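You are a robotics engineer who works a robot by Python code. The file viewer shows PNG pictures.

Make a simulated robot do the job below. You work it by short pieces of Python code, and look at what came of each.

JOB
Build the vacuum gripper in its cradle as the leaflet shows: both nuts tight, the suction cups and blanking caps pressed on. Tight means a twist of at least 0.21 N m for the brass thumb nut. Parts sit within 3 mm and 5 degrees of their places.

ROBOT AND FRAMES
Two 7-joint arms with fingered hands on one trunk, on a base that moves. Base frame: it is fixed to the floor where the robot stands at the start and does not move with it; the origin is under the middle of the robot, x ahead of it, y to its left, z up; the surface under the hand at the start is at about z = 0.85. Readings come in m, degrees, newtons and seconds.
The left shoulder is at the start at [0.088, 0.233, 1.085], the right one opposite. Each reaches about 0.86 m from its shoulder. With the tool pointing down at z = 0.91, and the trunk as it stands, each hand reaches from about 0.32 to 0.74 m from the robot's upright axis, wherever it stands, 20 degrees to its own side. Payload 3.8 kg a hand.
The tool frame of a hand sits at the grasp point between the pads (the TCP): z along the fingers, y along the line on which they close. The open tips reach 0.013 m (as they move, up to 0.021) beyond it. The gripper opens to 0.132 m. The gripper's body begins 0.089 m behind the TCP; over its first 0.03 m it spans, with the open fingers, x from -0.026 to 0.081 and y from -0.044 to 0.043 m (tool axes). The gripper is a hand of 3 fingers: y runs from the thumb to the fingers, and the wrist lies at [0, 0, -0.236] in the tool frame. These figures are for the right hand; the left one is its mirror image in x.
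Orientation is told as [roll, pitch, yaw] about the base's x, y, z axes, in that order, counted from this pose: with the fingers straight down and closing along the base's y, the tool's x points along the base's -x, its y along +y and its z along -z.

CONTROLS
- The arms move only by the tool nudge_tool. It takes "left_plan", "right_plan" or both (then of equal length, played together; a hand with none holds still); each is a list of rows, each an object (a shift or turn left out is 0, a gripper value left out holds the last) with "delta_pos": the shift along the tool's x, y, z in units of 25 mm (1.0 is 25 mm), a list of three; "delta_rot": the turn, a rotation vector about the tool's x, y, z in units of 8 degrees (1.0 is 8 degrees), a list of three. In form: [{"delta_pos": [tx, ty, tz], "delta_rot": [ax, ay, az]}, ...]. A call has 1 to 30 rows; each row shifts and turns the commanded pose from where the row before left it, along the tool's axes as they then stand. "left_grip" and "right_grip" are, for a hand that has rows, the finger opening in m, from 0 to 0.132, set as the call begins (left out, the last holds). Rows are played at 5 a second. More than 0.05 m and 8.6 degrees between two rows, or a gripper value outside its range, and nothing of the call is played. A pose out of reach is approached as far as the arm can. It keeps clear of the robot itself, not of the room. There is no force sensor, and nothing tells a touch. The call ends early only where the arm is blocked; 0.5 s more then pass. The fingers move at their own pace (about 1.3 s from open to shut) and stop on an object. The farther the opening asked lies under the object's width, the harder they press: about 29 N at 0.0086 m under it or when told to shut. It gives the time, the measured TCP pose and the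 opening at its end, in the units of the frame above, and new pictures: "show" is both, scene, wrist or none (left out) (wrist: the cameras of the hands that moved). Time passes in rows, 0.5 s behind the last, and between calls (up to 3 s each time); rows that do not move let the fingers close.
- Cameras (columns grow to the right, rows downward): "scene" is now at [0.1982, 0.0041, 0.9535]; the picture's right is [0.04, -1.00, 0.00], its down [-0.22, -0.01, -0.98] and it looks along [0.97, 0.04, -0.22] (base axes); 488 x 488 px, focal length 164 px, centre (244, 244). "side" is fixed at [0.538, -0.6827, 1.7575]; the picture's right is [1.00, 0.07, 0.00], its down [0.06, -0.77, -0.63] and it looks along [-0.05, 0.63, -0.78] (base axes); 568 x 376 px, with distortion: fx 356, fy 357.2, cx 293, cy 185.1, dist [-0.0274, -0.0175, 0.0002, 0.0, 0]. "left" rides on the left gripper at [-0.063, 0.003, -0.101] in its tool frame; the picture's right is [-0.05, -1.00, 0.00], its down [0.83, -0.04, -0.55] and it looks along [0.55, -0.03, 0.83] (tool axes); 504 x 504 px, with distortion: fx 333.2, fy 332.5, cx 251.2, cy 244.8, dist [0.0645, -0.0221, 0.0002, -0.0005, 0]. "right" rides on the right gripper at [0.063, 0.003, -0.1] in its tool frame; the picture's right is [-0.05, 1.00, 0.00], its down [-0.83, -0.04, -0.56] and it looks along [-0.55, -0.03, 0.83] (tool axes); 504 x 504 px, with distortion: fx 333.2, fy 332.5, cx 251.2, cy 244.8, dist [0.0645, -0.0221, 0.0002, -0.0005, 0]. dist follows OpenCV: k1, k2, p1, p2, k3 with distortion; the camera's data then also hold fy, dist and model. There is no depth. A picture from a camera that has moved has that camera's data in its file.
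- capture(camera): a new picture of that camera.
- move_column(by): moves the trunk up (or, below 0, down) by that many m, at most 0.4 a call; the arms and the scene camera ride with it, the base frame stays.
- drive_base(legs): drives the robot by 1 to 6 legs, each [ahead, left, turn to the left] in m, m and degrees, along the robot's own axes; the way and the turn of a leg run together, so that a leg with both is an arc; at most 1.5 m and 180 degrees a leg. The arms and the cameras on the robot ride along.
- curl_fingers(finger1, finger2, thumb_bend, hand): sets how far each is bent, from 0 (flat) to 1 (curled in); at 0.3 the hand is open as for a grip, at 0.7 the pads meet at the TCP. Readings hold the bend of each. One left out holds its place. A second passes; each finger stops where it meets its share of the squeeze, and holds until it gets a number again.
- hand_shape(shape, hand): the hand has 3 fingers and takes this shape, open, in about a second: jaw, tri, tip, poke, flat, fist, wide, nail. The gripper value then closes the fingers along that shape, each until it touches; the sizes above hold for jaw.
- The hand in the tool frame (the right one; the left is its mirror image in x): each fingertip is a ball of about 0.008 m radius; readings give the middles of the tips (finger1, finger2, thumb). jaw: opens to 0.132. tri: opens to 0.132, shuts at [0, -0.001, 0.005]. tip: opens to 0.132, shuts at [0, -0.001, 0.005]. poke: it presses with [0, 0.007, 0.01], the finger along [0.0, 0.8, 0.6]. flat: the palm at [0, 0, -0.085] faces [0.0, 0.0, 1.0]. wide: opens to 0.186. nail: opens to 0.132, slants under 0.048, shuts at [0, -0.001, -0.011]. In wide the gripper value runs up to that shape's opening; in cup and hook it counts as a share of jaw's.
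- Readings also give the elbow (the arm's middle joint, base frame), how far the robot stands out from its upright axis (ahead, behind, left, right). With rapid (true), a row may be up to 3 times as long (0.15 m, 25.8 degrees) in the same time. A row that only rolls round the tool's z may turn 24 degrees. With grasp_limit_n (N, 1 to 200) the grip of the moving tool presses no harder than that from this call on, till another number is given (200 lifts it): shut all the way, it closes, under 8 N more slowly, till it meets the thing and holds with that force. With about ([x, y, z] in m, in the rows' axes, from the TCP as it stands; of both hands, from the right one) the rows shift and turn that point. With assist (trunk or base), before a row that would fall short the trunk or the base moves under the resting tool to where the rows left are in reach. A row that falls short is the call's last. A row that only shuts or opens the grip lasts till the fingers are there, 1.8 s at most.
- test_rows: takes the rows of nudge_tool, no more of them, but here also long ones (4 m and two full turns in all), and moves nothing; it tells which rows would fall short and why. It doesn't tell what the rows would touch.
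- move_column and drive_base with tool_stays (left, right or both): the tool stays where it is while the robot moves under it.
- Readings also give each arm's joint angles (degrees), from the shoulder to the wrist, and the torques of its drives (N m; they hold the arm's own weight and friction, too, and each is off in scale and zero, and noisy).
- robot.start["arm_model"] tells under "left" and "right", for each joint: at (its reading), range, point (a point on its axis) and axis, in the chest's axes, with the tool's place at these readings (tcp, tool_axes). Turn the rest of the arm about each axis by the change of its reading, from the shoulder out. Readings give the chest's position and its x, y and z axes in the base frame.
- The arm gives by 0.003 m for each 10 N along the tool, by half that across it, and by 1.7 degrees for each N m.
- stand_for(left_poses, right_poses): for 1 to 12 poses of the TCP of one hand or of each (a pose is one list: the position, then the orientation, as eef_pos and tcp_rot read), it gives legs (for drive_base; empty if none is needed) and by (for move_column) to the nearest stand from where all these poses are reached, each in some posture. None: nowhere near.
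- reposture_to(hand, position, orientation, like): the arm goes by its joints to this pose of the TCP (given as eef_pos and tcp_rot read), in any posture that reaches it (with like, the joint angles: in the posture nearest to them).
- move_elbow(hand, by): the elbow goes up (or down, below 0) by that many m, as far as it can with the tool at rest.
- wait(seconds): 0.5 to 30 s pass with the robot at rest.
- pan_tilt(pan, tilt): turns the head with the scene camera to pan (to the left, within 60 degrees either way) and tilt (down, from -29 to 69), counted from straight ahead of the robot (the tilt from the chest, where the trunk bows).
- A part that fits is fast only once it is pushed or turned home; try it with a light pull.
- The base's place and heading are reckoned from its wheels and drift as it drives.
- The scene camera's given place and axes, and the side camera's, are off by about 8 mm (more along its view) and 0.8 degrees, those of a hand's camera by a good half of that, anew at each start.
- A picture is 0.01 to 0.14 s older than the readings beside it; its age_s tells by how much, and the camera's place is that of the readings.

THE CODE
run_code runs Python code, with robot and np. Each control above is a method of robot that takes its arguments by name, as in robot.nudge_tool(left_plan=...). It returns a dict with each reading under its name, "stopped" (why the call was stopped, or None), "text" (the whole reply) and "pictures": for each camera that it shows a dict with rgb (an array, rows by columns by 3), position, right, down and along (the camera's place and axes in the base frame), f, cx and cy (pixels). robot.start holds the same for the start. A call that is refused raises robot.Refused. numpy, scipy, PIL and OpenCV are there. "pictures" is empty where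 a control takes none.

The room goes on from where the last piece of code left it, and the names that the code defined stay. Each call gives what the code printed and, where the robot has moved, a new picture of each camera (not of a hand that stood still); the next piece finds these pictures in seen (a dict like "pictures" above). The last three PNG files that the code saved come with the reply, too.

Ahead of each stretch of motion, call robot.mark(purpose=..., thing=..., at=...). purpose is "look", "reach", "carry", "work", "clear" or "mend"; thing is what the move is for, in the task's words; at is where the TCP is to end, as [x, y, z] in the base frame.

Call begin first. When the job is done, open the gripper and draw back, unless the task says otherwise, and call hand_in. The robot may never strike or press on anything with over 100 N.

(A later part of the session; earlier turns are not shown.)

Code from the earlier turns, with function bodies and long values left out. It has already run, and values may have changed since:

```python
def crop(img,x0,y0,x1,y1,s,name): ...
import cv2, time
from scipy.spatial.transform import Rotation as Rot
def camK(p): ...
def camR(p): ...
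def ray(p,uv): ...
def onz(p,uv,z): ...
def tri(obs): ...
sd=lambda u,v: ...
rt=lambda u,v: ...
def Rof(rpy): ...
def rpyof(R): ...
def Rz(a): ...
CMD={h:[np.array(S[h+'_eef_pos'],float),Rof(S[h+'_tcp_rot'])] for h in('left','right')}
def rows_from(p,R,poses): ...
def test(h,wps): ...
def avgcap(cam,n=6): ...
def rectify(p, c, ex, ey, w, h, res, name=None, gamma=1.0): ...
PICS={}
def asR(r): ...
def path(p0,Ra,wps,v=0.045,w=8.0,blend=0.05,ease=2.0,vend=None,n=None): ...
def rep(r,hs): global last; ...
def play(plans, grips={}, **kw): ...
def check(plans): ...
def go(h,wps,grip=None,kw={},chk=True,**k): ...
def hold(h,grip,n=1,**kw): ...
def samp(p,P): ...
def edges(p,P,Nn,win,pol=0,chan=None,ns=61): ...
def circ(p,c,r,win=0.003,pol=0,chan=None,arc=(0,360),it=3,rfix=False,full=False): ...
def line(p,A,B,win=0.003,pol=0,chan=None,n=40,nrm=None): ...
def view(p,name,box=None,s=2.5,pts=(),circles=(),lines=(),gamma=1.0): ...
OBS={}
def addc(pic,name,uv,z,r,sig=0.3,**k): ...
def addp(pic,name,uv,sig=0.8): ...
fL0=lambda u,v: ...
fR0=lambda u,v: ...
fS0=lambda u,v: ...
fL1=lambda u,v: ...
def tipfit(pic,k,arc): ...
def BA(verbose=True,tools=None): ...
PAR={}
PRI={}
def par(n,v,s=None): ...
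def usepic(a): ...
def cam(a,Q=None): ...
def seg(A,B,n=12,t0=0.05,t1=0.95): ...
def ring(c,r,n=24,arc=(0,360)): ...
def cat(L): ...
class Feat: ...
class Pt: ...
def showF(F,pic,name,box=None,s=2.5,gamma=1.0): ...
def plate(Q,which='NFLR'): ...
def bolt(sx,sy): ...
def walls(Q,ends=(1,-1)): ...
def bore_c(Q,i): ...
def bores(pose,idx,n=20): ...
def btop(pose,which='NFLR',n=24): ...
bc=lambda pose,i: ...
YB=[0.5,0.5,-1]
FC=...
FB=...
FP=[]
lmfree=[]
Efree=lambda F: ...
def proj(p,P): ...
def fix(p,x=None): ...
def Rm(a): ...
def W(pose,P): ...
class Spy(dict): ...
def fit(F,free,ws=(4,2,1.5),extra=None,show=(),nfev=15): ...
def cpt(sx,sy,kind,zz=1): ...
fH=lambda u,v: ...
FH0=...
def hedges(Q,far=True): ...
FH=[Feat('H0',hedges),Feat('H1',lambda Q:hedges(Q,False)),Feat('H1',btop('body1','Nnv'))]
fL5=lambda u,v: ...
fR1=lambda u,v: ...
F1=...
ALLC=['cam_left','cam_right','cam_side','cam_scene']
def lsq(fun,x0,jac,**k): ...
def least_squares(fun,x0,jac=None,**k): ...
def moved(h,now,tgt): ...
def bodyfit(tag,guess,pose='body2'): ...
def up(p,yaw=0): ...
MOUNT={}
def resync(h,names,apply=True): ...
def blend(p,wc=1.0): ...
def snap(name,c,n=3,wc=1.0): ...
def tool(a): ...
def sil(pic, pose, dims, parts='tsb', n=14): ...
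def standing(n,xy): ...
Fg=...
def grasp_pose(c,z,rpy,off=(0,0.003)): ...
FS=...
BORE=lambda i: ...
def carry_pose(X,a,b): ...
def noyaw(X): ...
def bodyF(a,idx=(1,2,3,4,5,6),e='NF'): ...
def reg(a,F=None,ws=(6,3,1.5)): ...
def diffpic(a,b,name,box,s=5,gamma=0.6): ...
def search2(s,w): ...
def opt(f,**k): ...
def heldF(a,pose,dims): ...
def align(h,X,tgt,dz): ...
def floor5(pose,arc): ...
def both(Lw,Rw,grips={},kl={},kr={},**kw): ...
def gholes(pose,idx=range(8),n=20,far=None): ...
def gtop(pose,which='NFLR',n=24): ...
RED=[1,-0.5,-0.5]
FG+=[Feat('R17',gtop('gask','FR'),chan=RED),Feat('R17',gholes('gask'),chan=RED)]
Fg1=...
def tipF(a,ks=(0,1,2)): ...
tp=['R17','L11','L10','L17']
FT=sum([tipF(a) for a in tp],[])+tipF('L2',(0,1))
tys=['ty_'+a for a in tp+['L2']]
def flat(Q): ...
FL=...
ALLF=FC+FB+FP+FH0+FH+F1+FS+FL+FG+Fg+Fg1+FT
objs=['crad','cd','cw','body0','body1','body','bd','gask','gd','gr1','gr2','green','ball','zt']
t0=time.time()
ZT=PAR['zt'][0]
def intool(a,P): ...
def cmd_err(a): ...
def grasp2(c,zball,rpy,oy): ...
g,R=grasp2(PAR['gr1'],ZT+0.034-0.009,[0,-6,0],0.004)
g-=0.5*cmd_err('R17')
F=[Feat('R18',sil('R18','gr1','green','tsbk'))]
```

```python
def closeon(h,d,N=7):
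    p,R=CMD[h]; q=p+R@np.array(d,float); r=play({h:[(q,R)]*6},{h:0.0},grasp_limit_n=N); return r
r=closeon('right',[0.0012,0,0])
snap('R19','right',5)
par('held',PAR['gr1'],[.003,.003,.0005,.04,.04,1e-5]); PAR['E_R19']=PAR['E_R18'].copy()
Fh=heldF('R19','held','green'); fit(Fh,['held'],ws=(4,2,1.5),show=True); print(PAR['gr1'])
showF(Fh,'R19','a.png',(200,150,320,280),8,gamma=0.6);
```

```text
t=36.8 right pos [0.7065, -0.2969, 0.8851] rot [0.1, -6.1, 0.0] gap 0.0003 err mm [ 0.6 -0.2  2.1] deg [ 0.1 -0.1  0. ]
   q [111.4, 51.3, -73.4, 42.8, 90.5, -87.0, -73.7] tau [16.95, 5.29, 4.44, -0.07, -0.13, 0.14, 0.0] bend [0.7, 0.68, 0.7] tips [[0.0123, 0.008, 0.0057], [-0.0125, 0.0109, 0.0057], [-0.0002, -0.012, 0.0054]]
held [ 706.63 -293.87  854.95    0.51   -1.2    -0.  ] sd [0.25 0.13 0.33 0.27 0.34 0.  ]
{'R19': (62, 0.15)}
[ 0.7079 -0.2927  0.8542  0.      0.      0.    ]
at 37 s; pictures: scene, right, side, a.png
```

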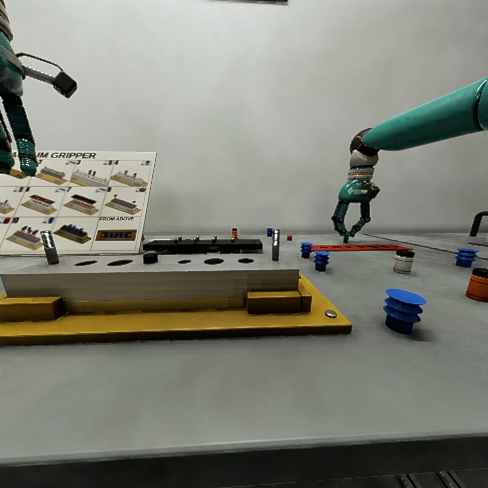

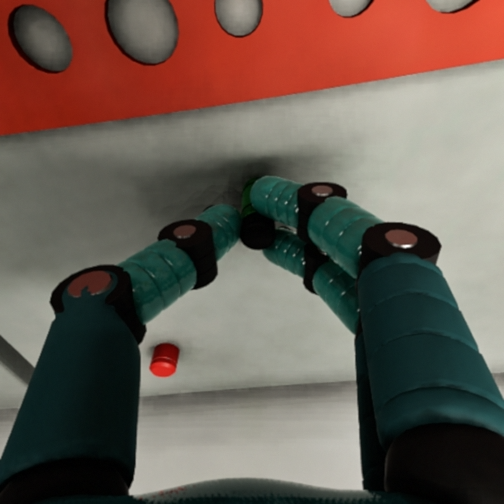

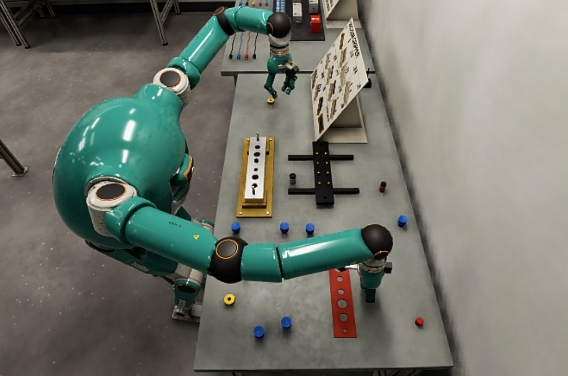

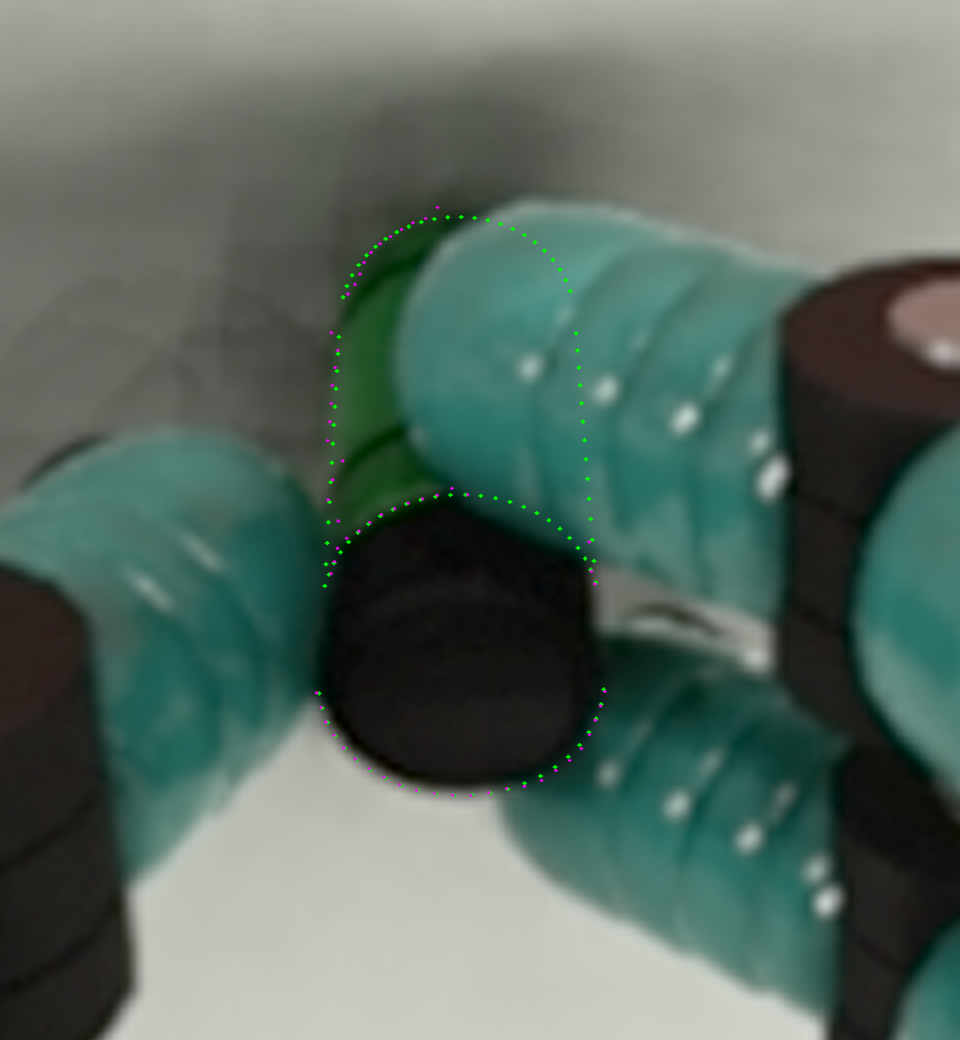

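```python
def inhand(a,X):
    t,Q=tool(a); return Q.T@(X[:3]-t),Q.T@Rm(X[3:])[:,2]
def over(ih,P,yaw,Rref):
    # tool pose that puts the held part upright with its bottom at P; yaw relative to Rref's
    R=Rz(yaw-rpyof(Rref)[2])@Rref; ax=R@ih[1]; k=np.cross(ax,[0,0,1]); R=Rot.from_rotvec(k/np.linalg.norm(k)*np.arcsin(np.linalg.norm(k))).as_matrix()@R
    return np.array(P)-R@ih[0],R
ih=inhand('R19',PAR['held']); print(ih)
tg,Rt=over(ih,BORE(4)+[0,0,0.004],55,CMD['right'][1]); p,R=CMD['right']
robot.mark(purpose='carry',thing='green cartridge',at=list(tg-[0,0,0.016]))
r=go('right',[(p+[-0.003,0,0.02],None),(p+[-0.02,0.01,0.085],None),(tg+[0,0,0.04],Rt),(tg,Rt)],v=0.04,vend=0.008,blend=0.035)
snap('R20','right',8);snap('H20','scene');snap('L20','left')
view(PICS['R20'],'a.png',s=2.2,gamma=0.8);view(PICS['H20'],'b.png',(110,190,270,290),8,gamma=0.7);
```

```text
(array([0.0035, 0.0024, 0.0293]), array([-0.0851, -0.0063, -0.9964]))
t=41.1 right pos [0.3646, 0.0748, 0.9332] rot [-0.4, -4.8, 55.3] gap 0.0011 err mm [-0.3 -0.2 -0.7] deg [-0.1  0.   0.3]
   q [124.5, 32.7, -70.4, 110.3, 98.3, -89.4, -39.7] tau [13.0, 4.63, 6.6, -0.64, -0.13, 0.11, -0.07] bend [0.7, 0.68, 0.7] tips [[0.0119, 0.0075, 0.0053], [-0.0125, 0.0109, 0.0057], [0.0003, -0.0089, 0.0043]]
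at 41 s; pictures: scene, right, side, a.png, b.png
```

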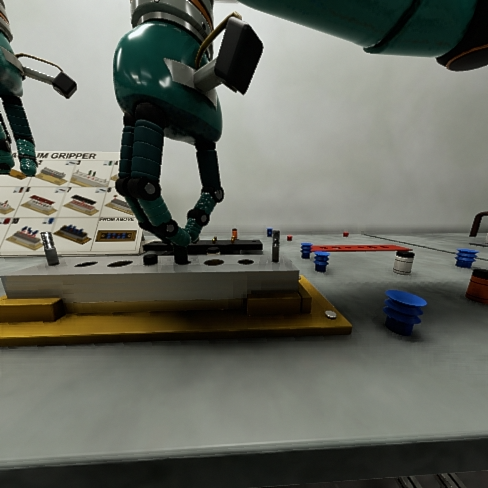

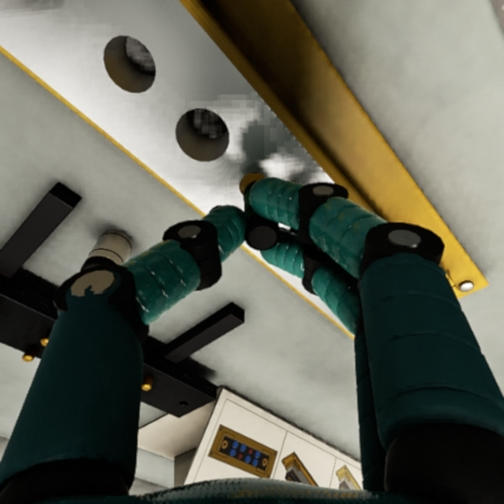

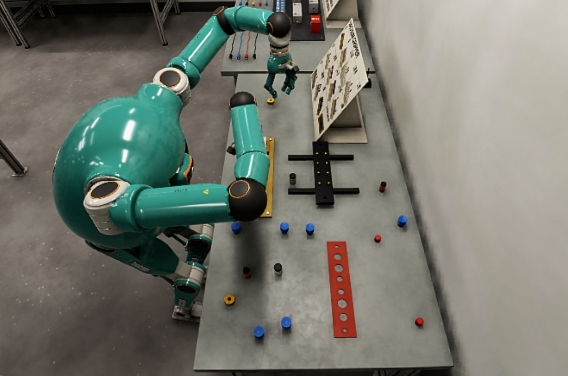

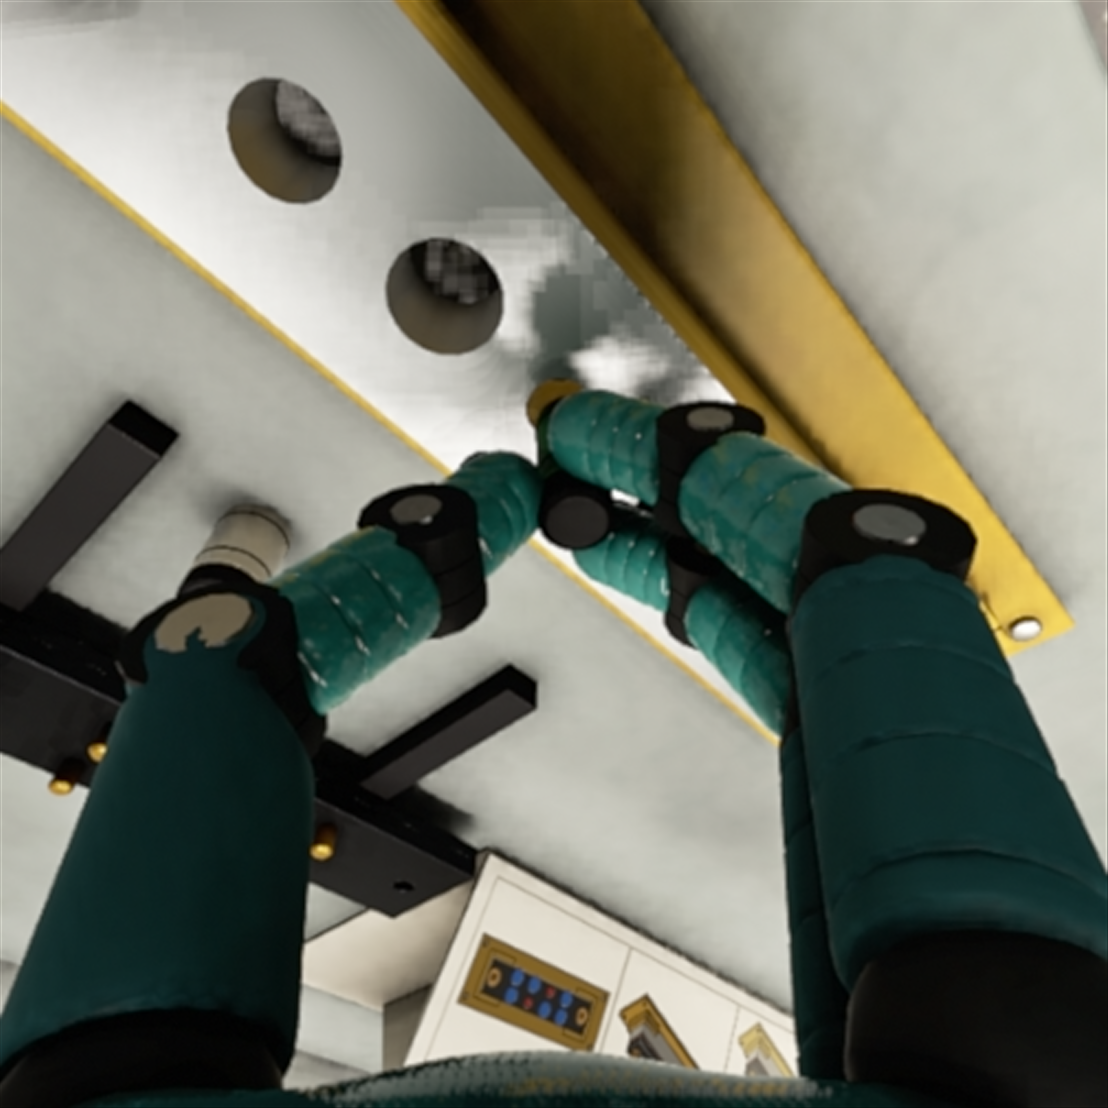

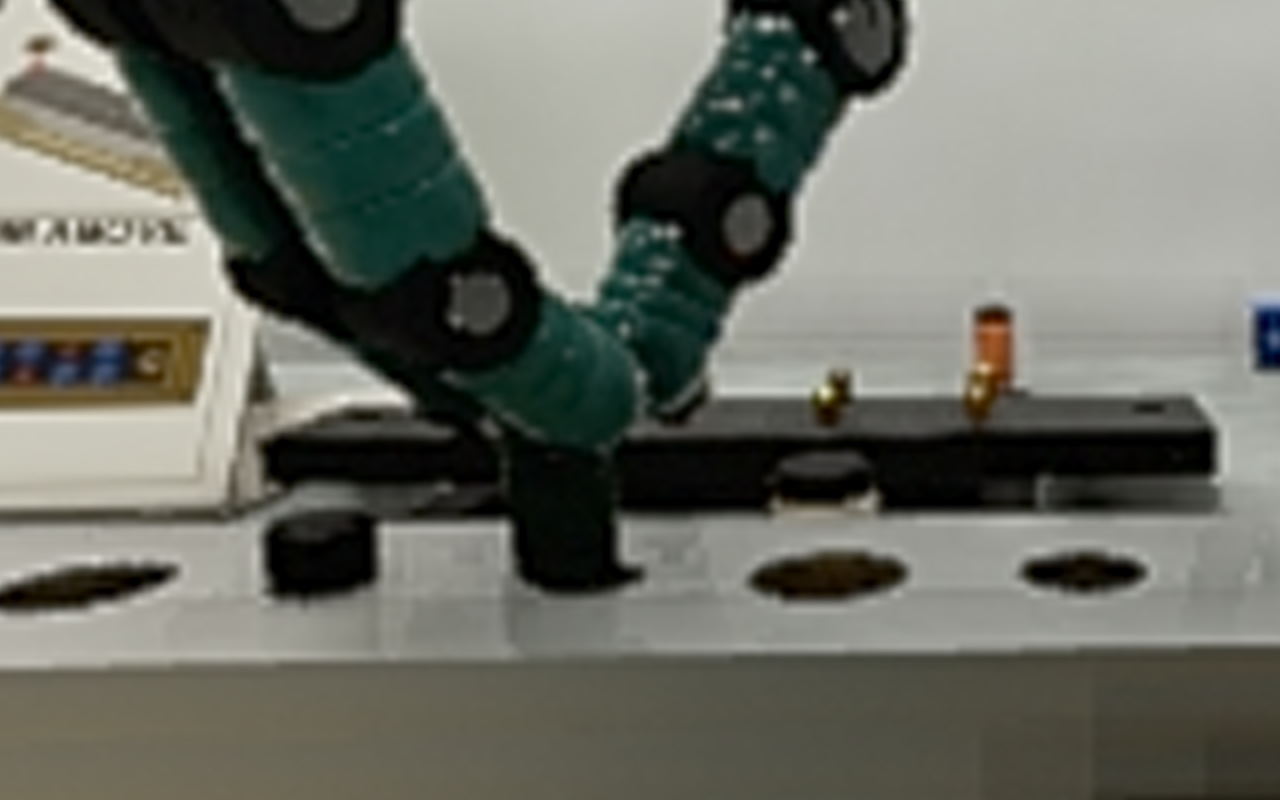

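```python
Fr=[Feat('R20',bores('body',[5,6])),Feat('R20',btop('body','NF',50),mask=lambda uv:uv[:,1]<185),Feat('R20',lambda Q:plate(Q,'N'),chan=YB),Feat('R20',lambda Q:plate(Q,'F'),chan=YB),Feat('R20',lambda Q:plate(Q,'L'),chan=YB,mask=lambda uv:uv[:,0]>460)]
reg('R20',Fr)
ALLF+=Fr
fit(ALLF,ALLC+objs+lmfree+tys+Efree(ALLF),ws=(1.5,),extra=flat,show=ALLC+['body','zt','E_R20']); ZT=PAR['zt'][0]
def hreg(a,idx=(1,2,5,6)): return reg(a,[Feat(a,lambda Q:hedges(Q,False)),Feat(a,btop('body','N')),Feat(a,bores('body',idx))],ws=(2.5,1.5))
FHh=hreg('H20')
def fromhand(a,ih):
    t,Q=tool(a); ax=Q@ih[1]; return np.r_[t+Q@ih[0],-np.arcsin(ax[1]),np.arctan2(ax[0],ax[2]),0]
par('held2',fromhand('R20',(ih[0]+[0,0.0015,0],ih[1])),[.002,.002,.001,.05,.05,1e-5])
Fh=heldF('R20','held2','green')+[Feat('H20',sil('H20','held2','green','s',30),mask=lambda uv:uv[:,1]>247)]
fit(Fh,['held2'],ws=(4,2.5,1.5),show=True); print('bottom - bore mm',(PAR['held2'][:3]-BORE(4))*1000)
showF(Fh,'R20','a.png',(215,160,305,265),11,gamma=0.5); showF(FHh+Fh,'H20','b.png',(140,215,230,280),12,gamma=0.6);
```

```text
E_R20 [ 1.08  0.12  1.72  0.04 -0.09 -0.02] sd [0.14 0.17 0.1  0.05 0.04 0.04]
{'R20': (119, 0.17)}
cam_left [-0.07 -3.5  -4.46 -0.08 -0.05  0.17] sd [0.21 0.15 0.49 0.04 0.06 0.06]
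cam_right [  1.39   2.24 -11.99  -0.18  -0.66   0.09] sd [0.29 0.23 0.54 0.07 0.06 0.06]
cam_side [-2.94 -2.67 -6.77  0.08  0.33 -0.24] sd [3.02 3.09 1.51 0.15 0.15 0.11]
cam_scene [ 2.38 -0.89 -3.35 -0.07 -0.21  0.07] sd [0.54 0.64 0.47 0.13 0.11 0.06]
body [361.07  93.2  900.44   0.    -0.     4.82] sd [0.22 0.26 0.5  0.01 0.01 0.06]
zt [854.21] sd [0.52]
E_R20 [ 0.53  0.15  0.92  0.04 -0.04 -0.01] sd [0.32 0.28 0.33 0.07 0.06 0.06]
{'L0': (173, 0.14), 'R0': (418, 0.17), 'S0': (220, 0.1), 'L1': (209, 0.24), 'L2': (172, 0.15), 'H0': (139, 0.28), 'H1': (134, 0.31), 'L5': (173, 0.13), 'R1': (108, 0.18), 'L9': (171, 0.14), 'R10': (130, 0.32), 'H10': (105, 0.16), 'L13': (111, 0.1), 'L16': (112, 0.09), 'L17': (56, 0.17), 'L11': (96, 0.14), 'R17': (212, 0.12), 'L10': (95, 0.14), 'R20': (119, 0.14)}
E_H20 [-0.12 -0.02 -0.12  0.09 -0.07 -0.05] sd [0.24 0.21 0.17 0.07 0.06 0.03]
{'H20': (181, 0.25)}
held2 [362.13  77.59 903.83   0.7   -3.16   0.  ] sd [0.21 0.18 0.43 0.28 0.32 0.  ]
{'R20': (53, 0.14), 'H20': (14, 0.34)}
bottom - bore mm [-0.4525  2.3581  3.3924]
at 41 s; pictures: a.png, b.png
```

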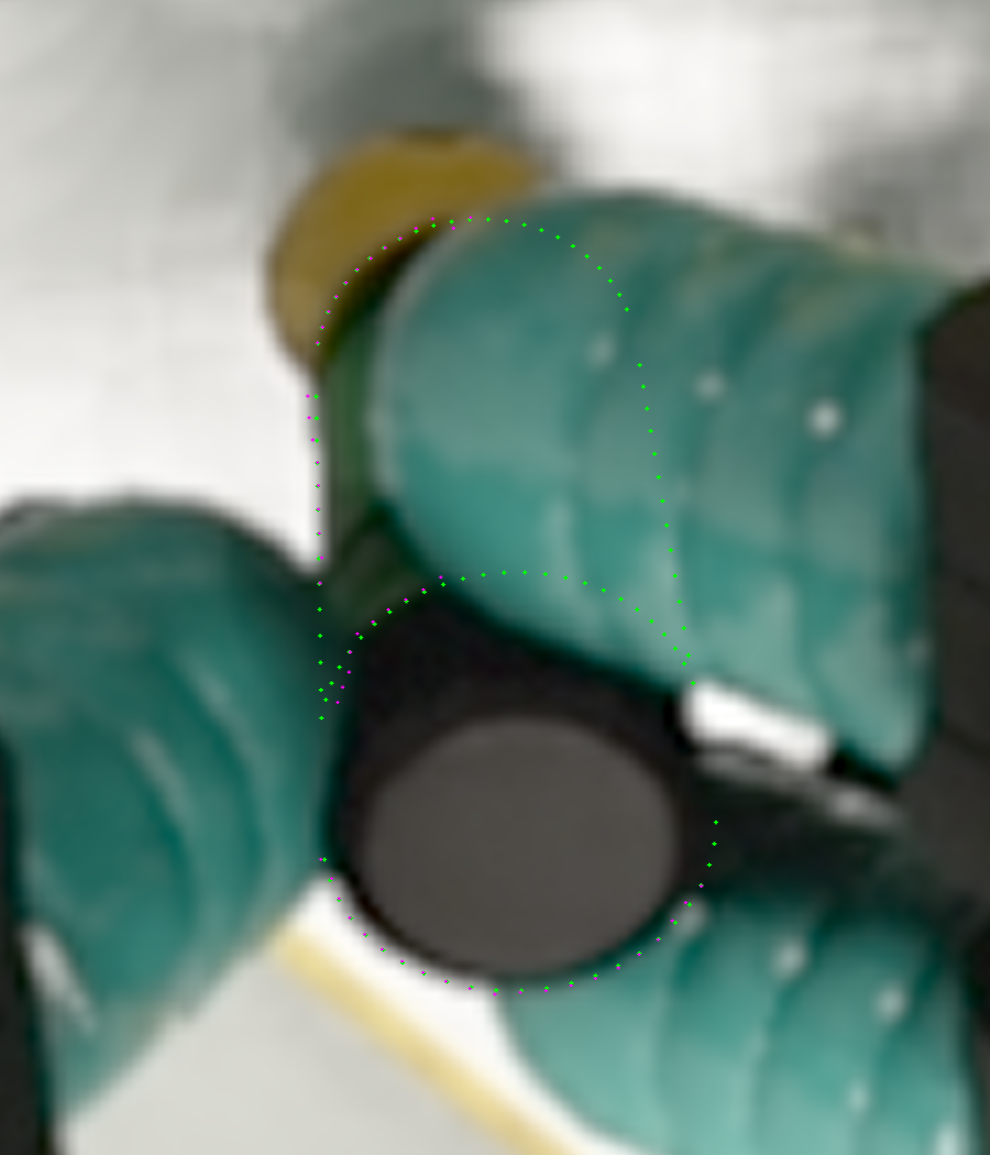

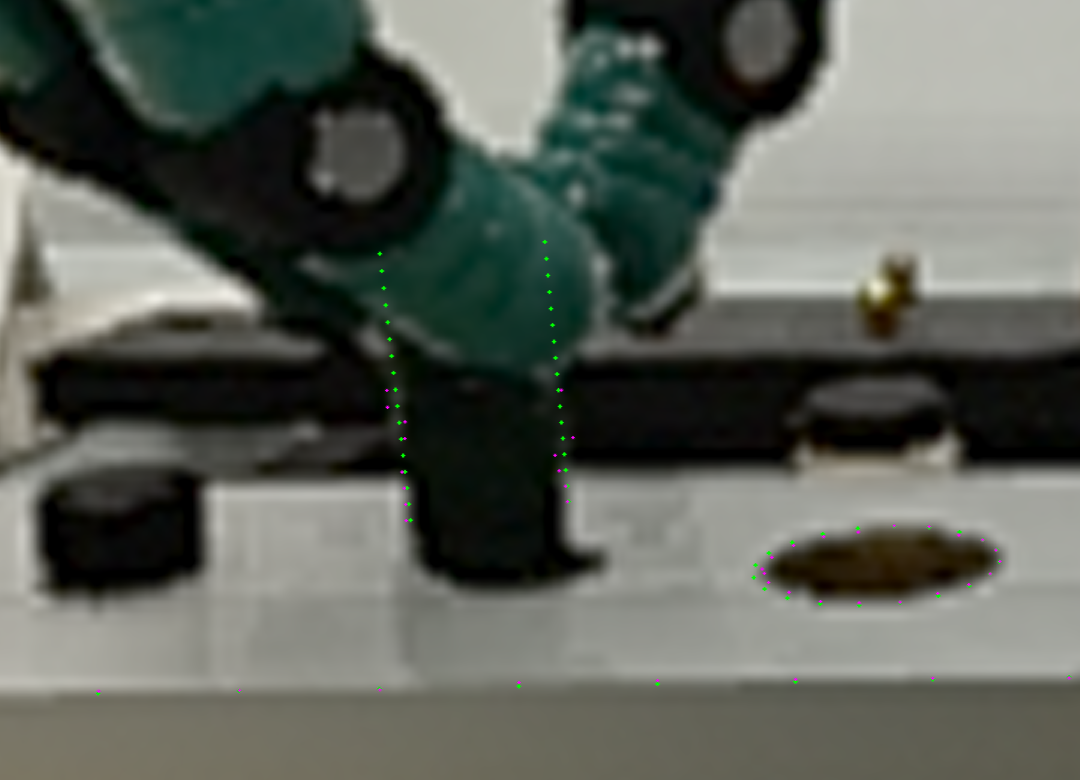

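```python
def insert(h,X,tgt,depth,dz0=0.002,v=0.0028):
    a=align(h,X,tgt,dz0); b=align(h,X,tgt,-depth)
    p1=path(*CMD[h],[a],v=0.003,w=1.8,ease=1); p2=path(*a,[b],v=v,ease=1)
    return play({h:p1+p2})
X=PAR['held2'].copy(); r=insert('right',X,BORE(4),0.007)
snap('R21','right',5);snap('H21','scene')
Fr=reg('R21',[Feat('R21',bores('body',[5,6])),Feat('R21',btop('body','NF',50),mask=lambda uv:uv[:,1]<185)])
Y=noyaw(carry_pose(X,'R20','R21')); print('if rigid',(Y[:3]-BORE(4))*1000,np.degrees(Y[3:5]))
diffpic('R20','R21','c.png',(210,160,310,270),6); view(PICS['H21'],'b.png',(140,215,230,280),12,gamma=0.6);
```

```text
t=43.0 right pos [0.3672, 0.0727, 0.9294] rot [1.9, -2.9, 55.1] gap 0.0019 err mm [ 0.2 -0.3  6.1] deg [ 0.4 -0.2  0.2]
   q [123.0, 32.8, -70.1, 108.2, 100.0, -89.7, -42.1] tau [9.11, 2.74, 2.18, 0.18, -0.15, 0.29, -0.03] bend [0.71, 0.69, 0.7] tips [[0.0118, 0.0071, 0.0038], [-0.0118, 0.0099, 0.0048], [0.0003, -0.0089, 0.0043]]
E_R21 [ 0.59  0.71 -1.07 -0.04  0.03 -0.05] sd [0.19 0.21 0.17 0.08 0.07 0.06]
{'R21': (72, 0.15)}
if rigid [ 0.2696  0.0352 -0.8715] [ 0.4124 -0.1319]
at 43 s; pictures: scene, right, side, c.png, b.png
```

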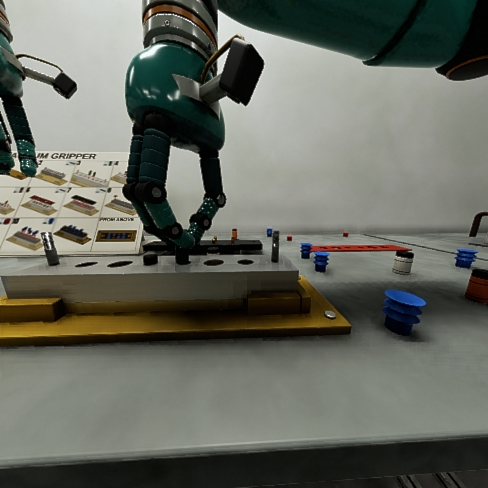

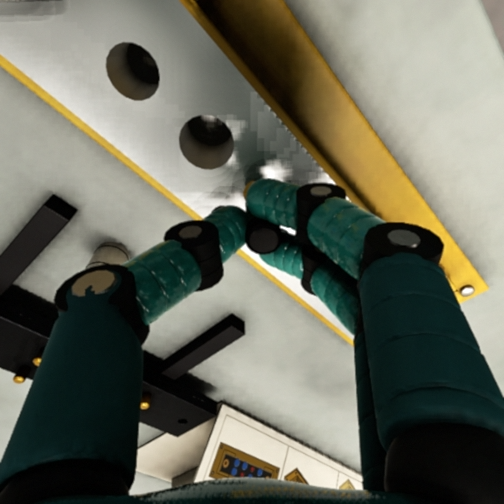

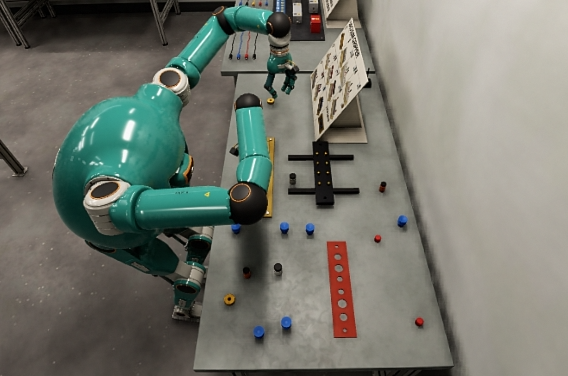

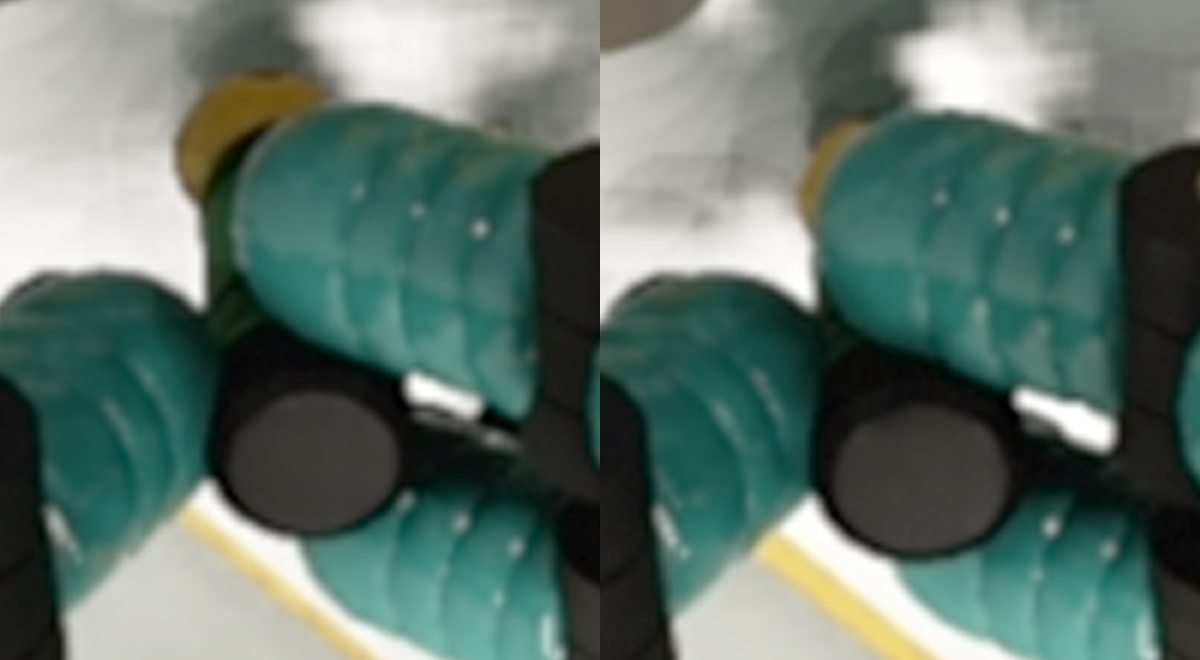

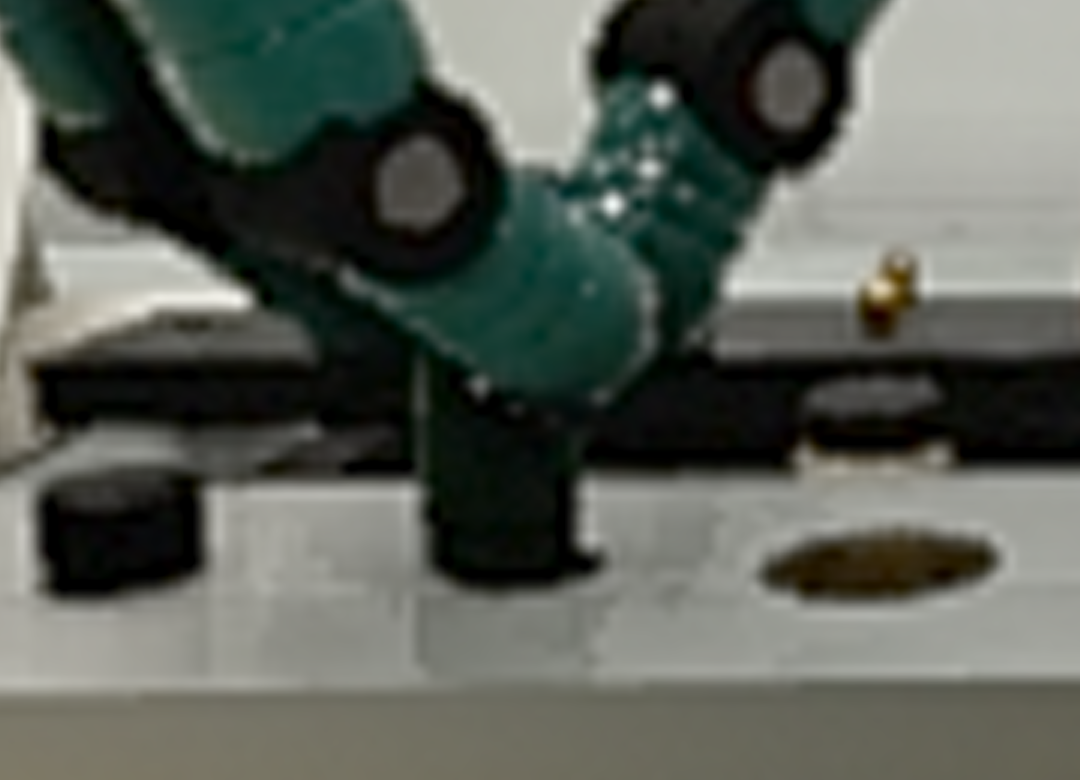

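```python
p,R=CMD['right']
robot.mark(purpose='mend',thing='green cartridge',at=list(p+[0,0,0.009]))
r=go('right',[(p+[0,0,0.009],None)],v=0.005,ease=1)
snap('R22','right',8);snap('H22','scene',5)
Fr=reg('R22',[Feat('R22',bores('body',[5,6])),Feat('R22',btop('body','NF',50),mask=lambda uv:uv[:,1]<185)])
FHh=hreg('H22')
Y=noyaw(carry_pose(X,'R20','R22')); print('if rigid',(Y[:3]-BORE(4))*1000,np.degrees(Y[3:5]))
par('held2',Y,[.003,.003,.002,.08,.08,1e-5])
Fh=heldF('R22','held2','green')+[Feat('H22',sil('H22','held2','green','s',30),mask=lambda uv:uv[:,1]>247)]
for f in Fh+Fr: f.search(3)
diffpic('R20','R22','c.png',(210,160,310,270),6);showF(Fh,'R22','a.png',(215,160,305,265),11,gamma=0.5); showF(FHh+Fh,'H22','b.png',(140,215,230,280),12,gamma=0.6);
```

```text
t=44.0 right pos [0.3668, 0.0736, 0.9314] rot [1.8, -2.6, 55.1] gap 0.0005 err mm [-0.2  0.6 -0.9] deg [ 0.1 -0.1  0.2]
   q [123.3, 32.6, -69.9, 107.7, 100.5, -90.3, -42.2] tau [14.07, 3.82, 6.55, -1.16, -0.08, 0.05, 0.03] bend [0.71, 0.68, 0.7] tips [[0.0118, 0.0071, 0.0038], [-0.0121, 0.0098, 0.0061], [-0.0005, -0.0081, 0.0042]]
E_R22 [ 0.55 -0.33  0.37  0.01  0.05  0.01] sd [0.2  0.21 0.17 0.08 0.07 0.06]
{'R22': (72, 0.14)}
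E_H22 [-0.08  0.02 -0.34  0.06 -0.05 -0.01] sd [0.24 0.22 0.17 0.07 0.06 0.03]
{'H22': (190, 0.24)}
if rigid [0.4238 0.0004 2.3251] [ 0.16   -0.0471]
at 44 s; pictures: scene, side, c.png, a.png, b.png
```

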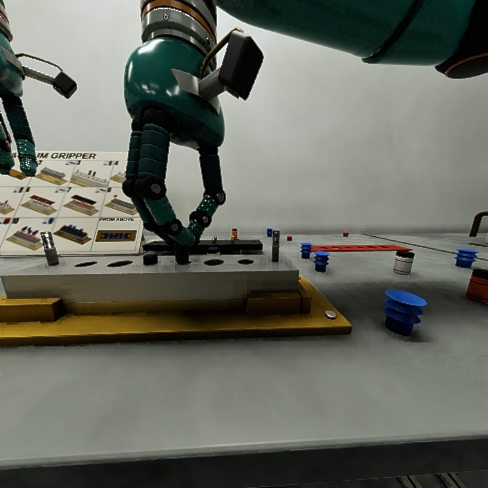

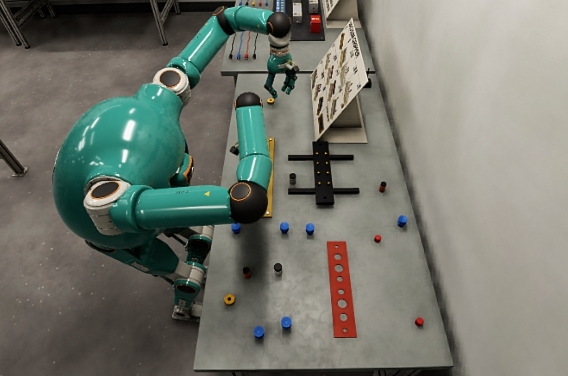

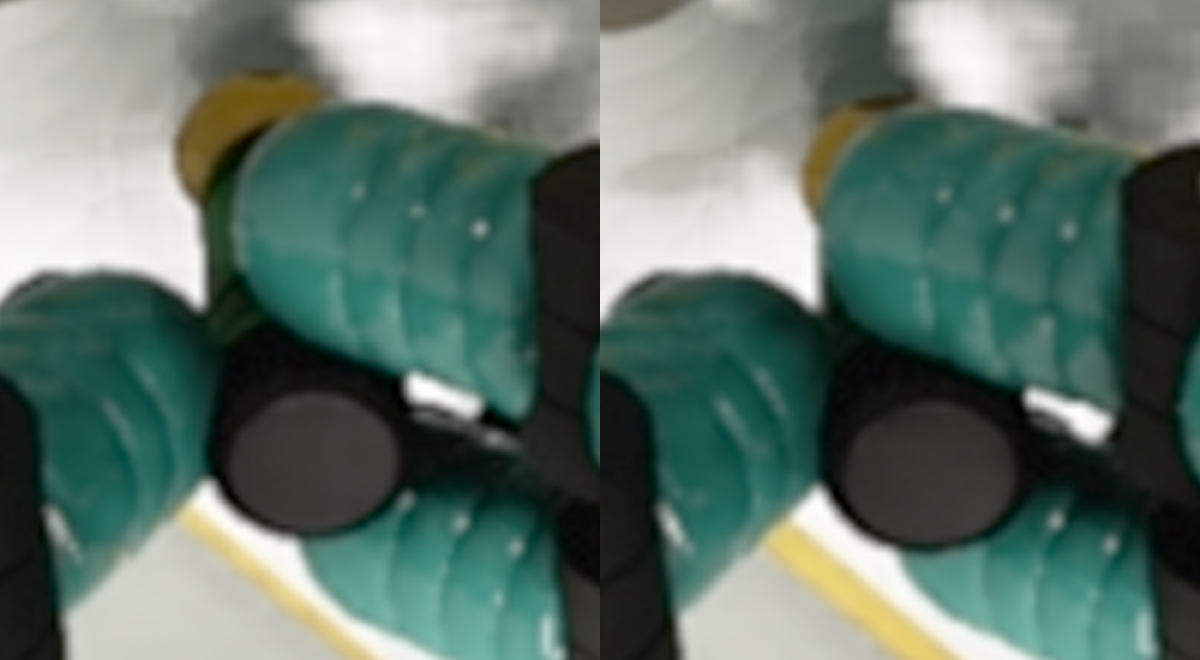

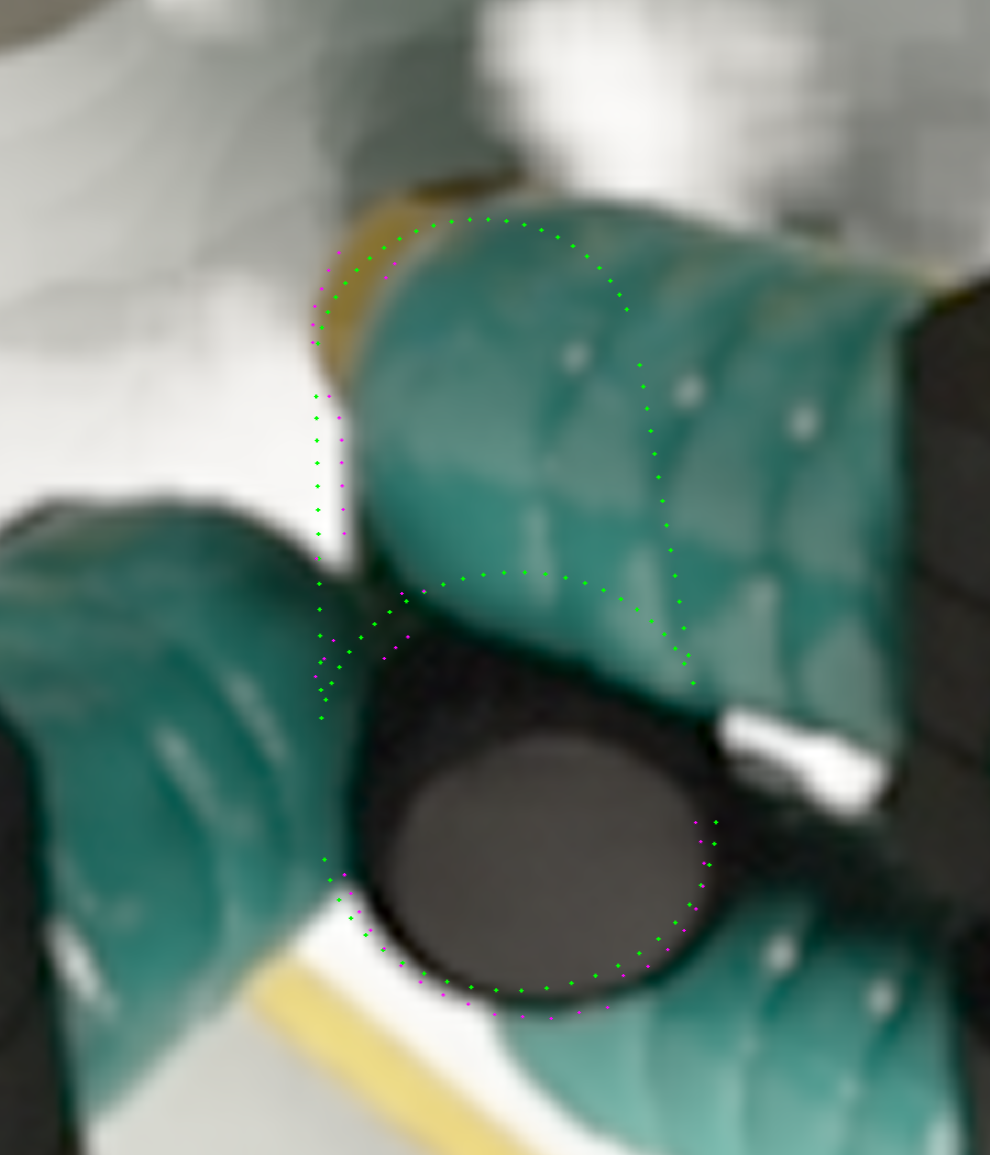

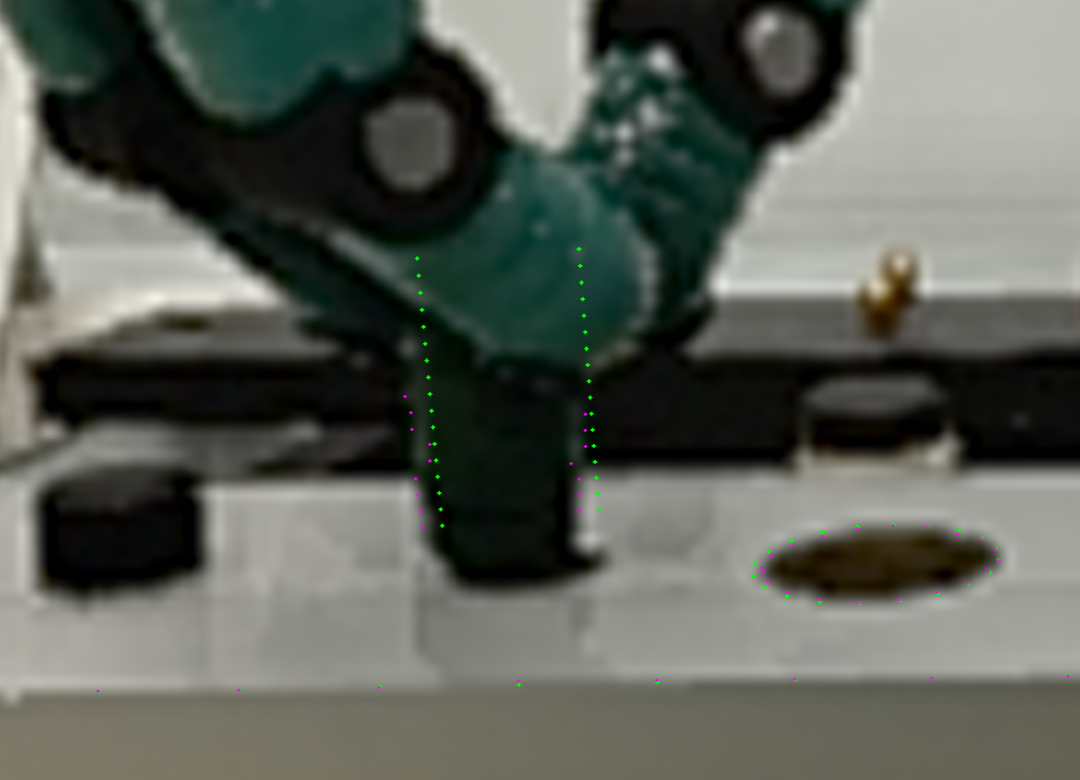

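```python
par('face',[0.0055,0.0005],[0.002,0.0005])
def face(pose,dims,fd='face'): return lambda Q:tuple(W(Q[pose],a) for a in ring([0,0,Q[dims][1]+Q[fd][1]],Q[fd][0],28))
par('h20',X,[.0003,.0003,.0005,.005,.005,1e-5])
Ff=[opt(Feat('R20',face('h20','green'),sig=0.3),teal=2,thr=2)]; fit(Ff,['face'],ws=(1.5,1),show=True)
fit(Ff+heldF('R20','h20','green'),['face','h20'],ws=(1,),show=True)
t,Q=tool('R22'); par('held2',Y+np.r_[Q@[0,0.0011,-0.0007],0,0,0],[.002,.002,.001,.05,.05,1e-5])
Fh=[opt(Feat('R22',face('held2','green'),sig=0.3),teal=2,thr=2),opt(Feat('R22',sil('R22','held2','green','t',24)),teal=0.75,thr=1.5),Feat('H22',sil('H22','held2','green','s',40),mask=lambda uv:uv[:,1]>251),opt(Feat('R22',sil('R22','held2','green','s',40),mask=lambda uv:(uv[:,0]<255)&(uv[:,1]>204)&(uv[:,1]<211)),teal=2)]
fit(Fh,['held2'],ws=(1.5,1.2,1),show=True); print('bottom - bore mm',(PAR['held2'][:3]-BORE(4))*1000)
for a,n in(('R20','h20'),('R22','held2')): print(intool(a,W(PAR[n],[0,0,0.025]))*1000,inhand(a,PAR[n]))
showF(Fh,'R22','a.png',(215,160,305,265),11,gamma=0.5); showF(FHh+Fh,'H22','b.png',(140,215,230,280),12,gamma=0.6);
```

```text
face [5.12 0.83] sd [0.03 0.06]
{'R20': (27, 0.14)}
face [5.12 0.83] sd [0.03 0.11]
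h20 [362.09  77.54 903.89   0.68  -3.13  -0.  ] sd [0.14 0.14 0.29 0.18 0.17 0.  ]
{'R20': (78, 0.14)}
held2 [362.81  76.91 904.3    2.2   -1.09   0.  ] sd [0.31 0.29 0.34 0.35 0.4  0.  ]
{'R22': (55, 0.18), 'H22': (13, 0.31)}
bottom - bore mm [0.2274 1.6786 3.8663]
[0.8939 3.8459 4.4415] (array([0.0019, 0.0031, 0.0294]), array([-0.042 ,  0.0309, -0.9986]))
[0.5085 4.8874 3.0384] (array([0.0006, 0.0042, 0.028 ]), array([-0.0018,  0.0257, -0.9997]))
at 44 s; pictures: a.png, b.png
```

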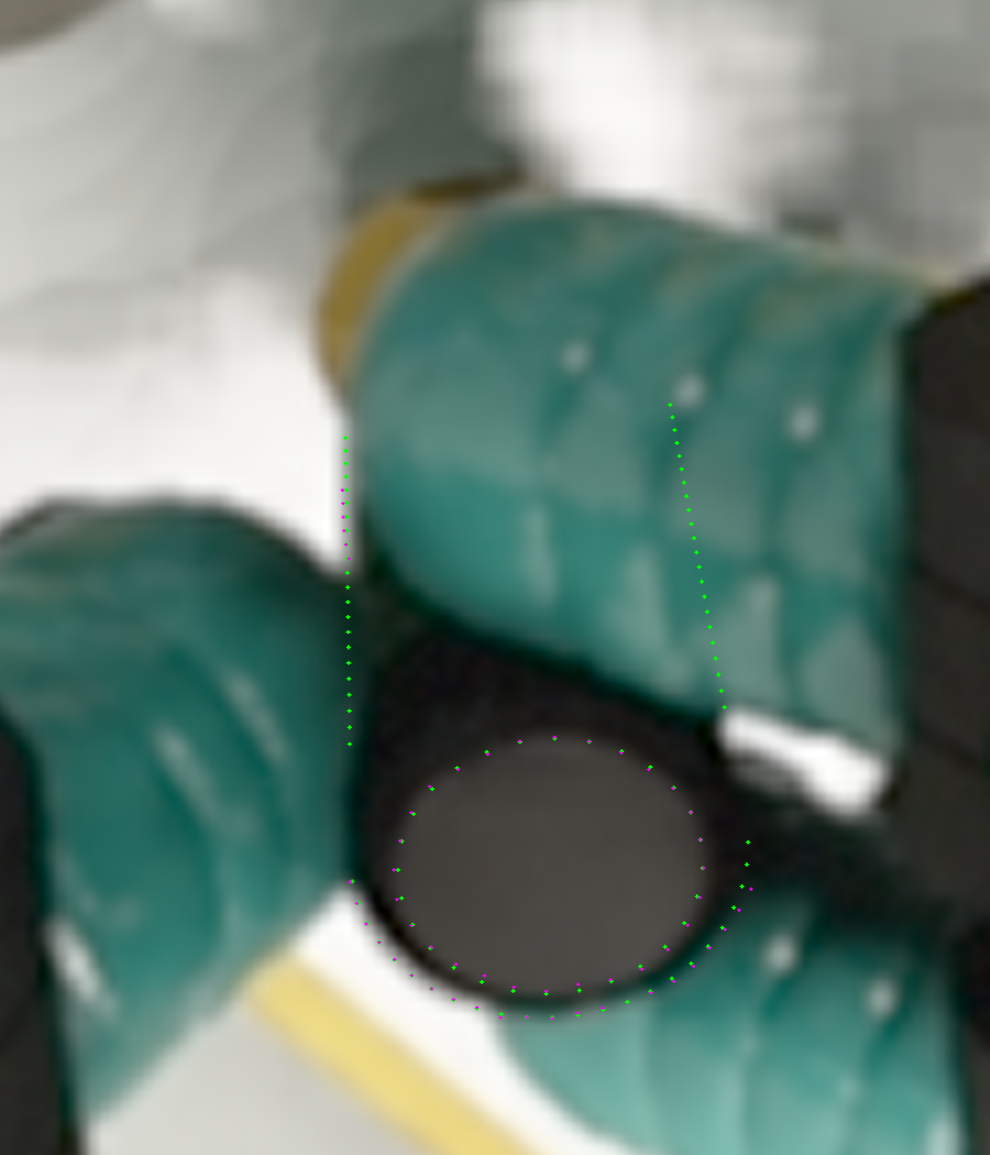

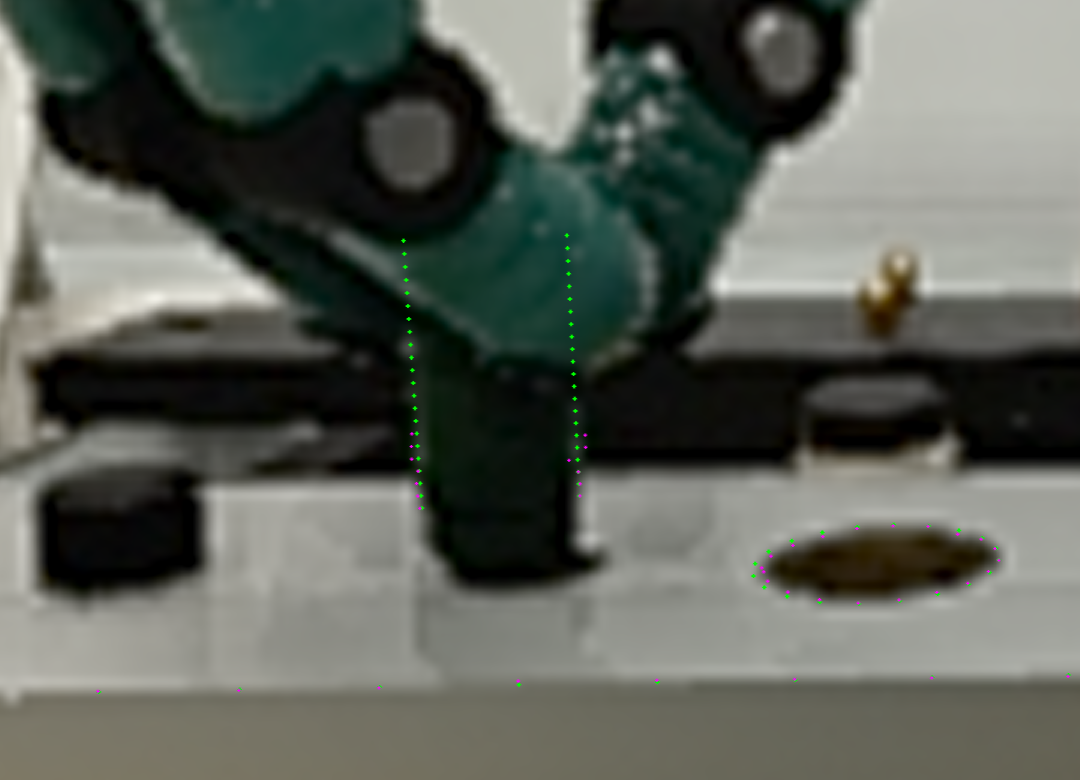

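```python
robot.mark(purpose='carry',thing='green cartridge',at=list(CMD['right'][0]-[0,0,0.012]))
X=PAR['held2'].copy(); r=insert('right',X,BORE(4),0.003)
snap('R23','right',5);snap('H23','scene')
Fr=reg('R23',[Feat('R23',bores('body',[5,6])),Feat('R23',btop('body','NF',50),mask=lambda uv:uv[:,1]<185)])
Y=noyaw(carry_pose(X,'R22','R23')); print('if rigid',(Y[:3]-BORE(4))*1000,np.degrees(Y[3:5]))
diffpic('R22','R23','c.png',(210,160,310,270),6); view(PICS['H23'],'b.png',(140,215,230,280),12,gamma=0.6);
```

```text
t=45.3 right pos [0.3668, 0.073, 0.927] rot [1.3, -0.1, 55.1] gap 0.0006 err mm [-0.5  0.6  1.5] deg [-0.1 -0.1  0.2]
   q [123.4, 31.0, -70.9, 105.7, 101.1, -91.7, -42.8] tau [13.63, 3.86, 6.88, -0.65, -0.12, 0.19, 0.05] bend [0.71, 0.68, 0.7] tips [[0.0118, 0.0071, 0.0038], [-0.0121, 0.0098, 0.0061], [-0.0005, -0.0081, 0.0042]]
E_R23 [ 0.42 -0.35  0.98  0.01  0.05 -0.01] sd [0.19 0.2  0.17 0.08 0.07 0.06]
{'R23': (71, 0.18)}
if rigid [ 0.2187  0.1964 -2.6368] [-0.1426 -0.1201]
at 45 s; pictures: scene, right, side, c.png, b.png
```

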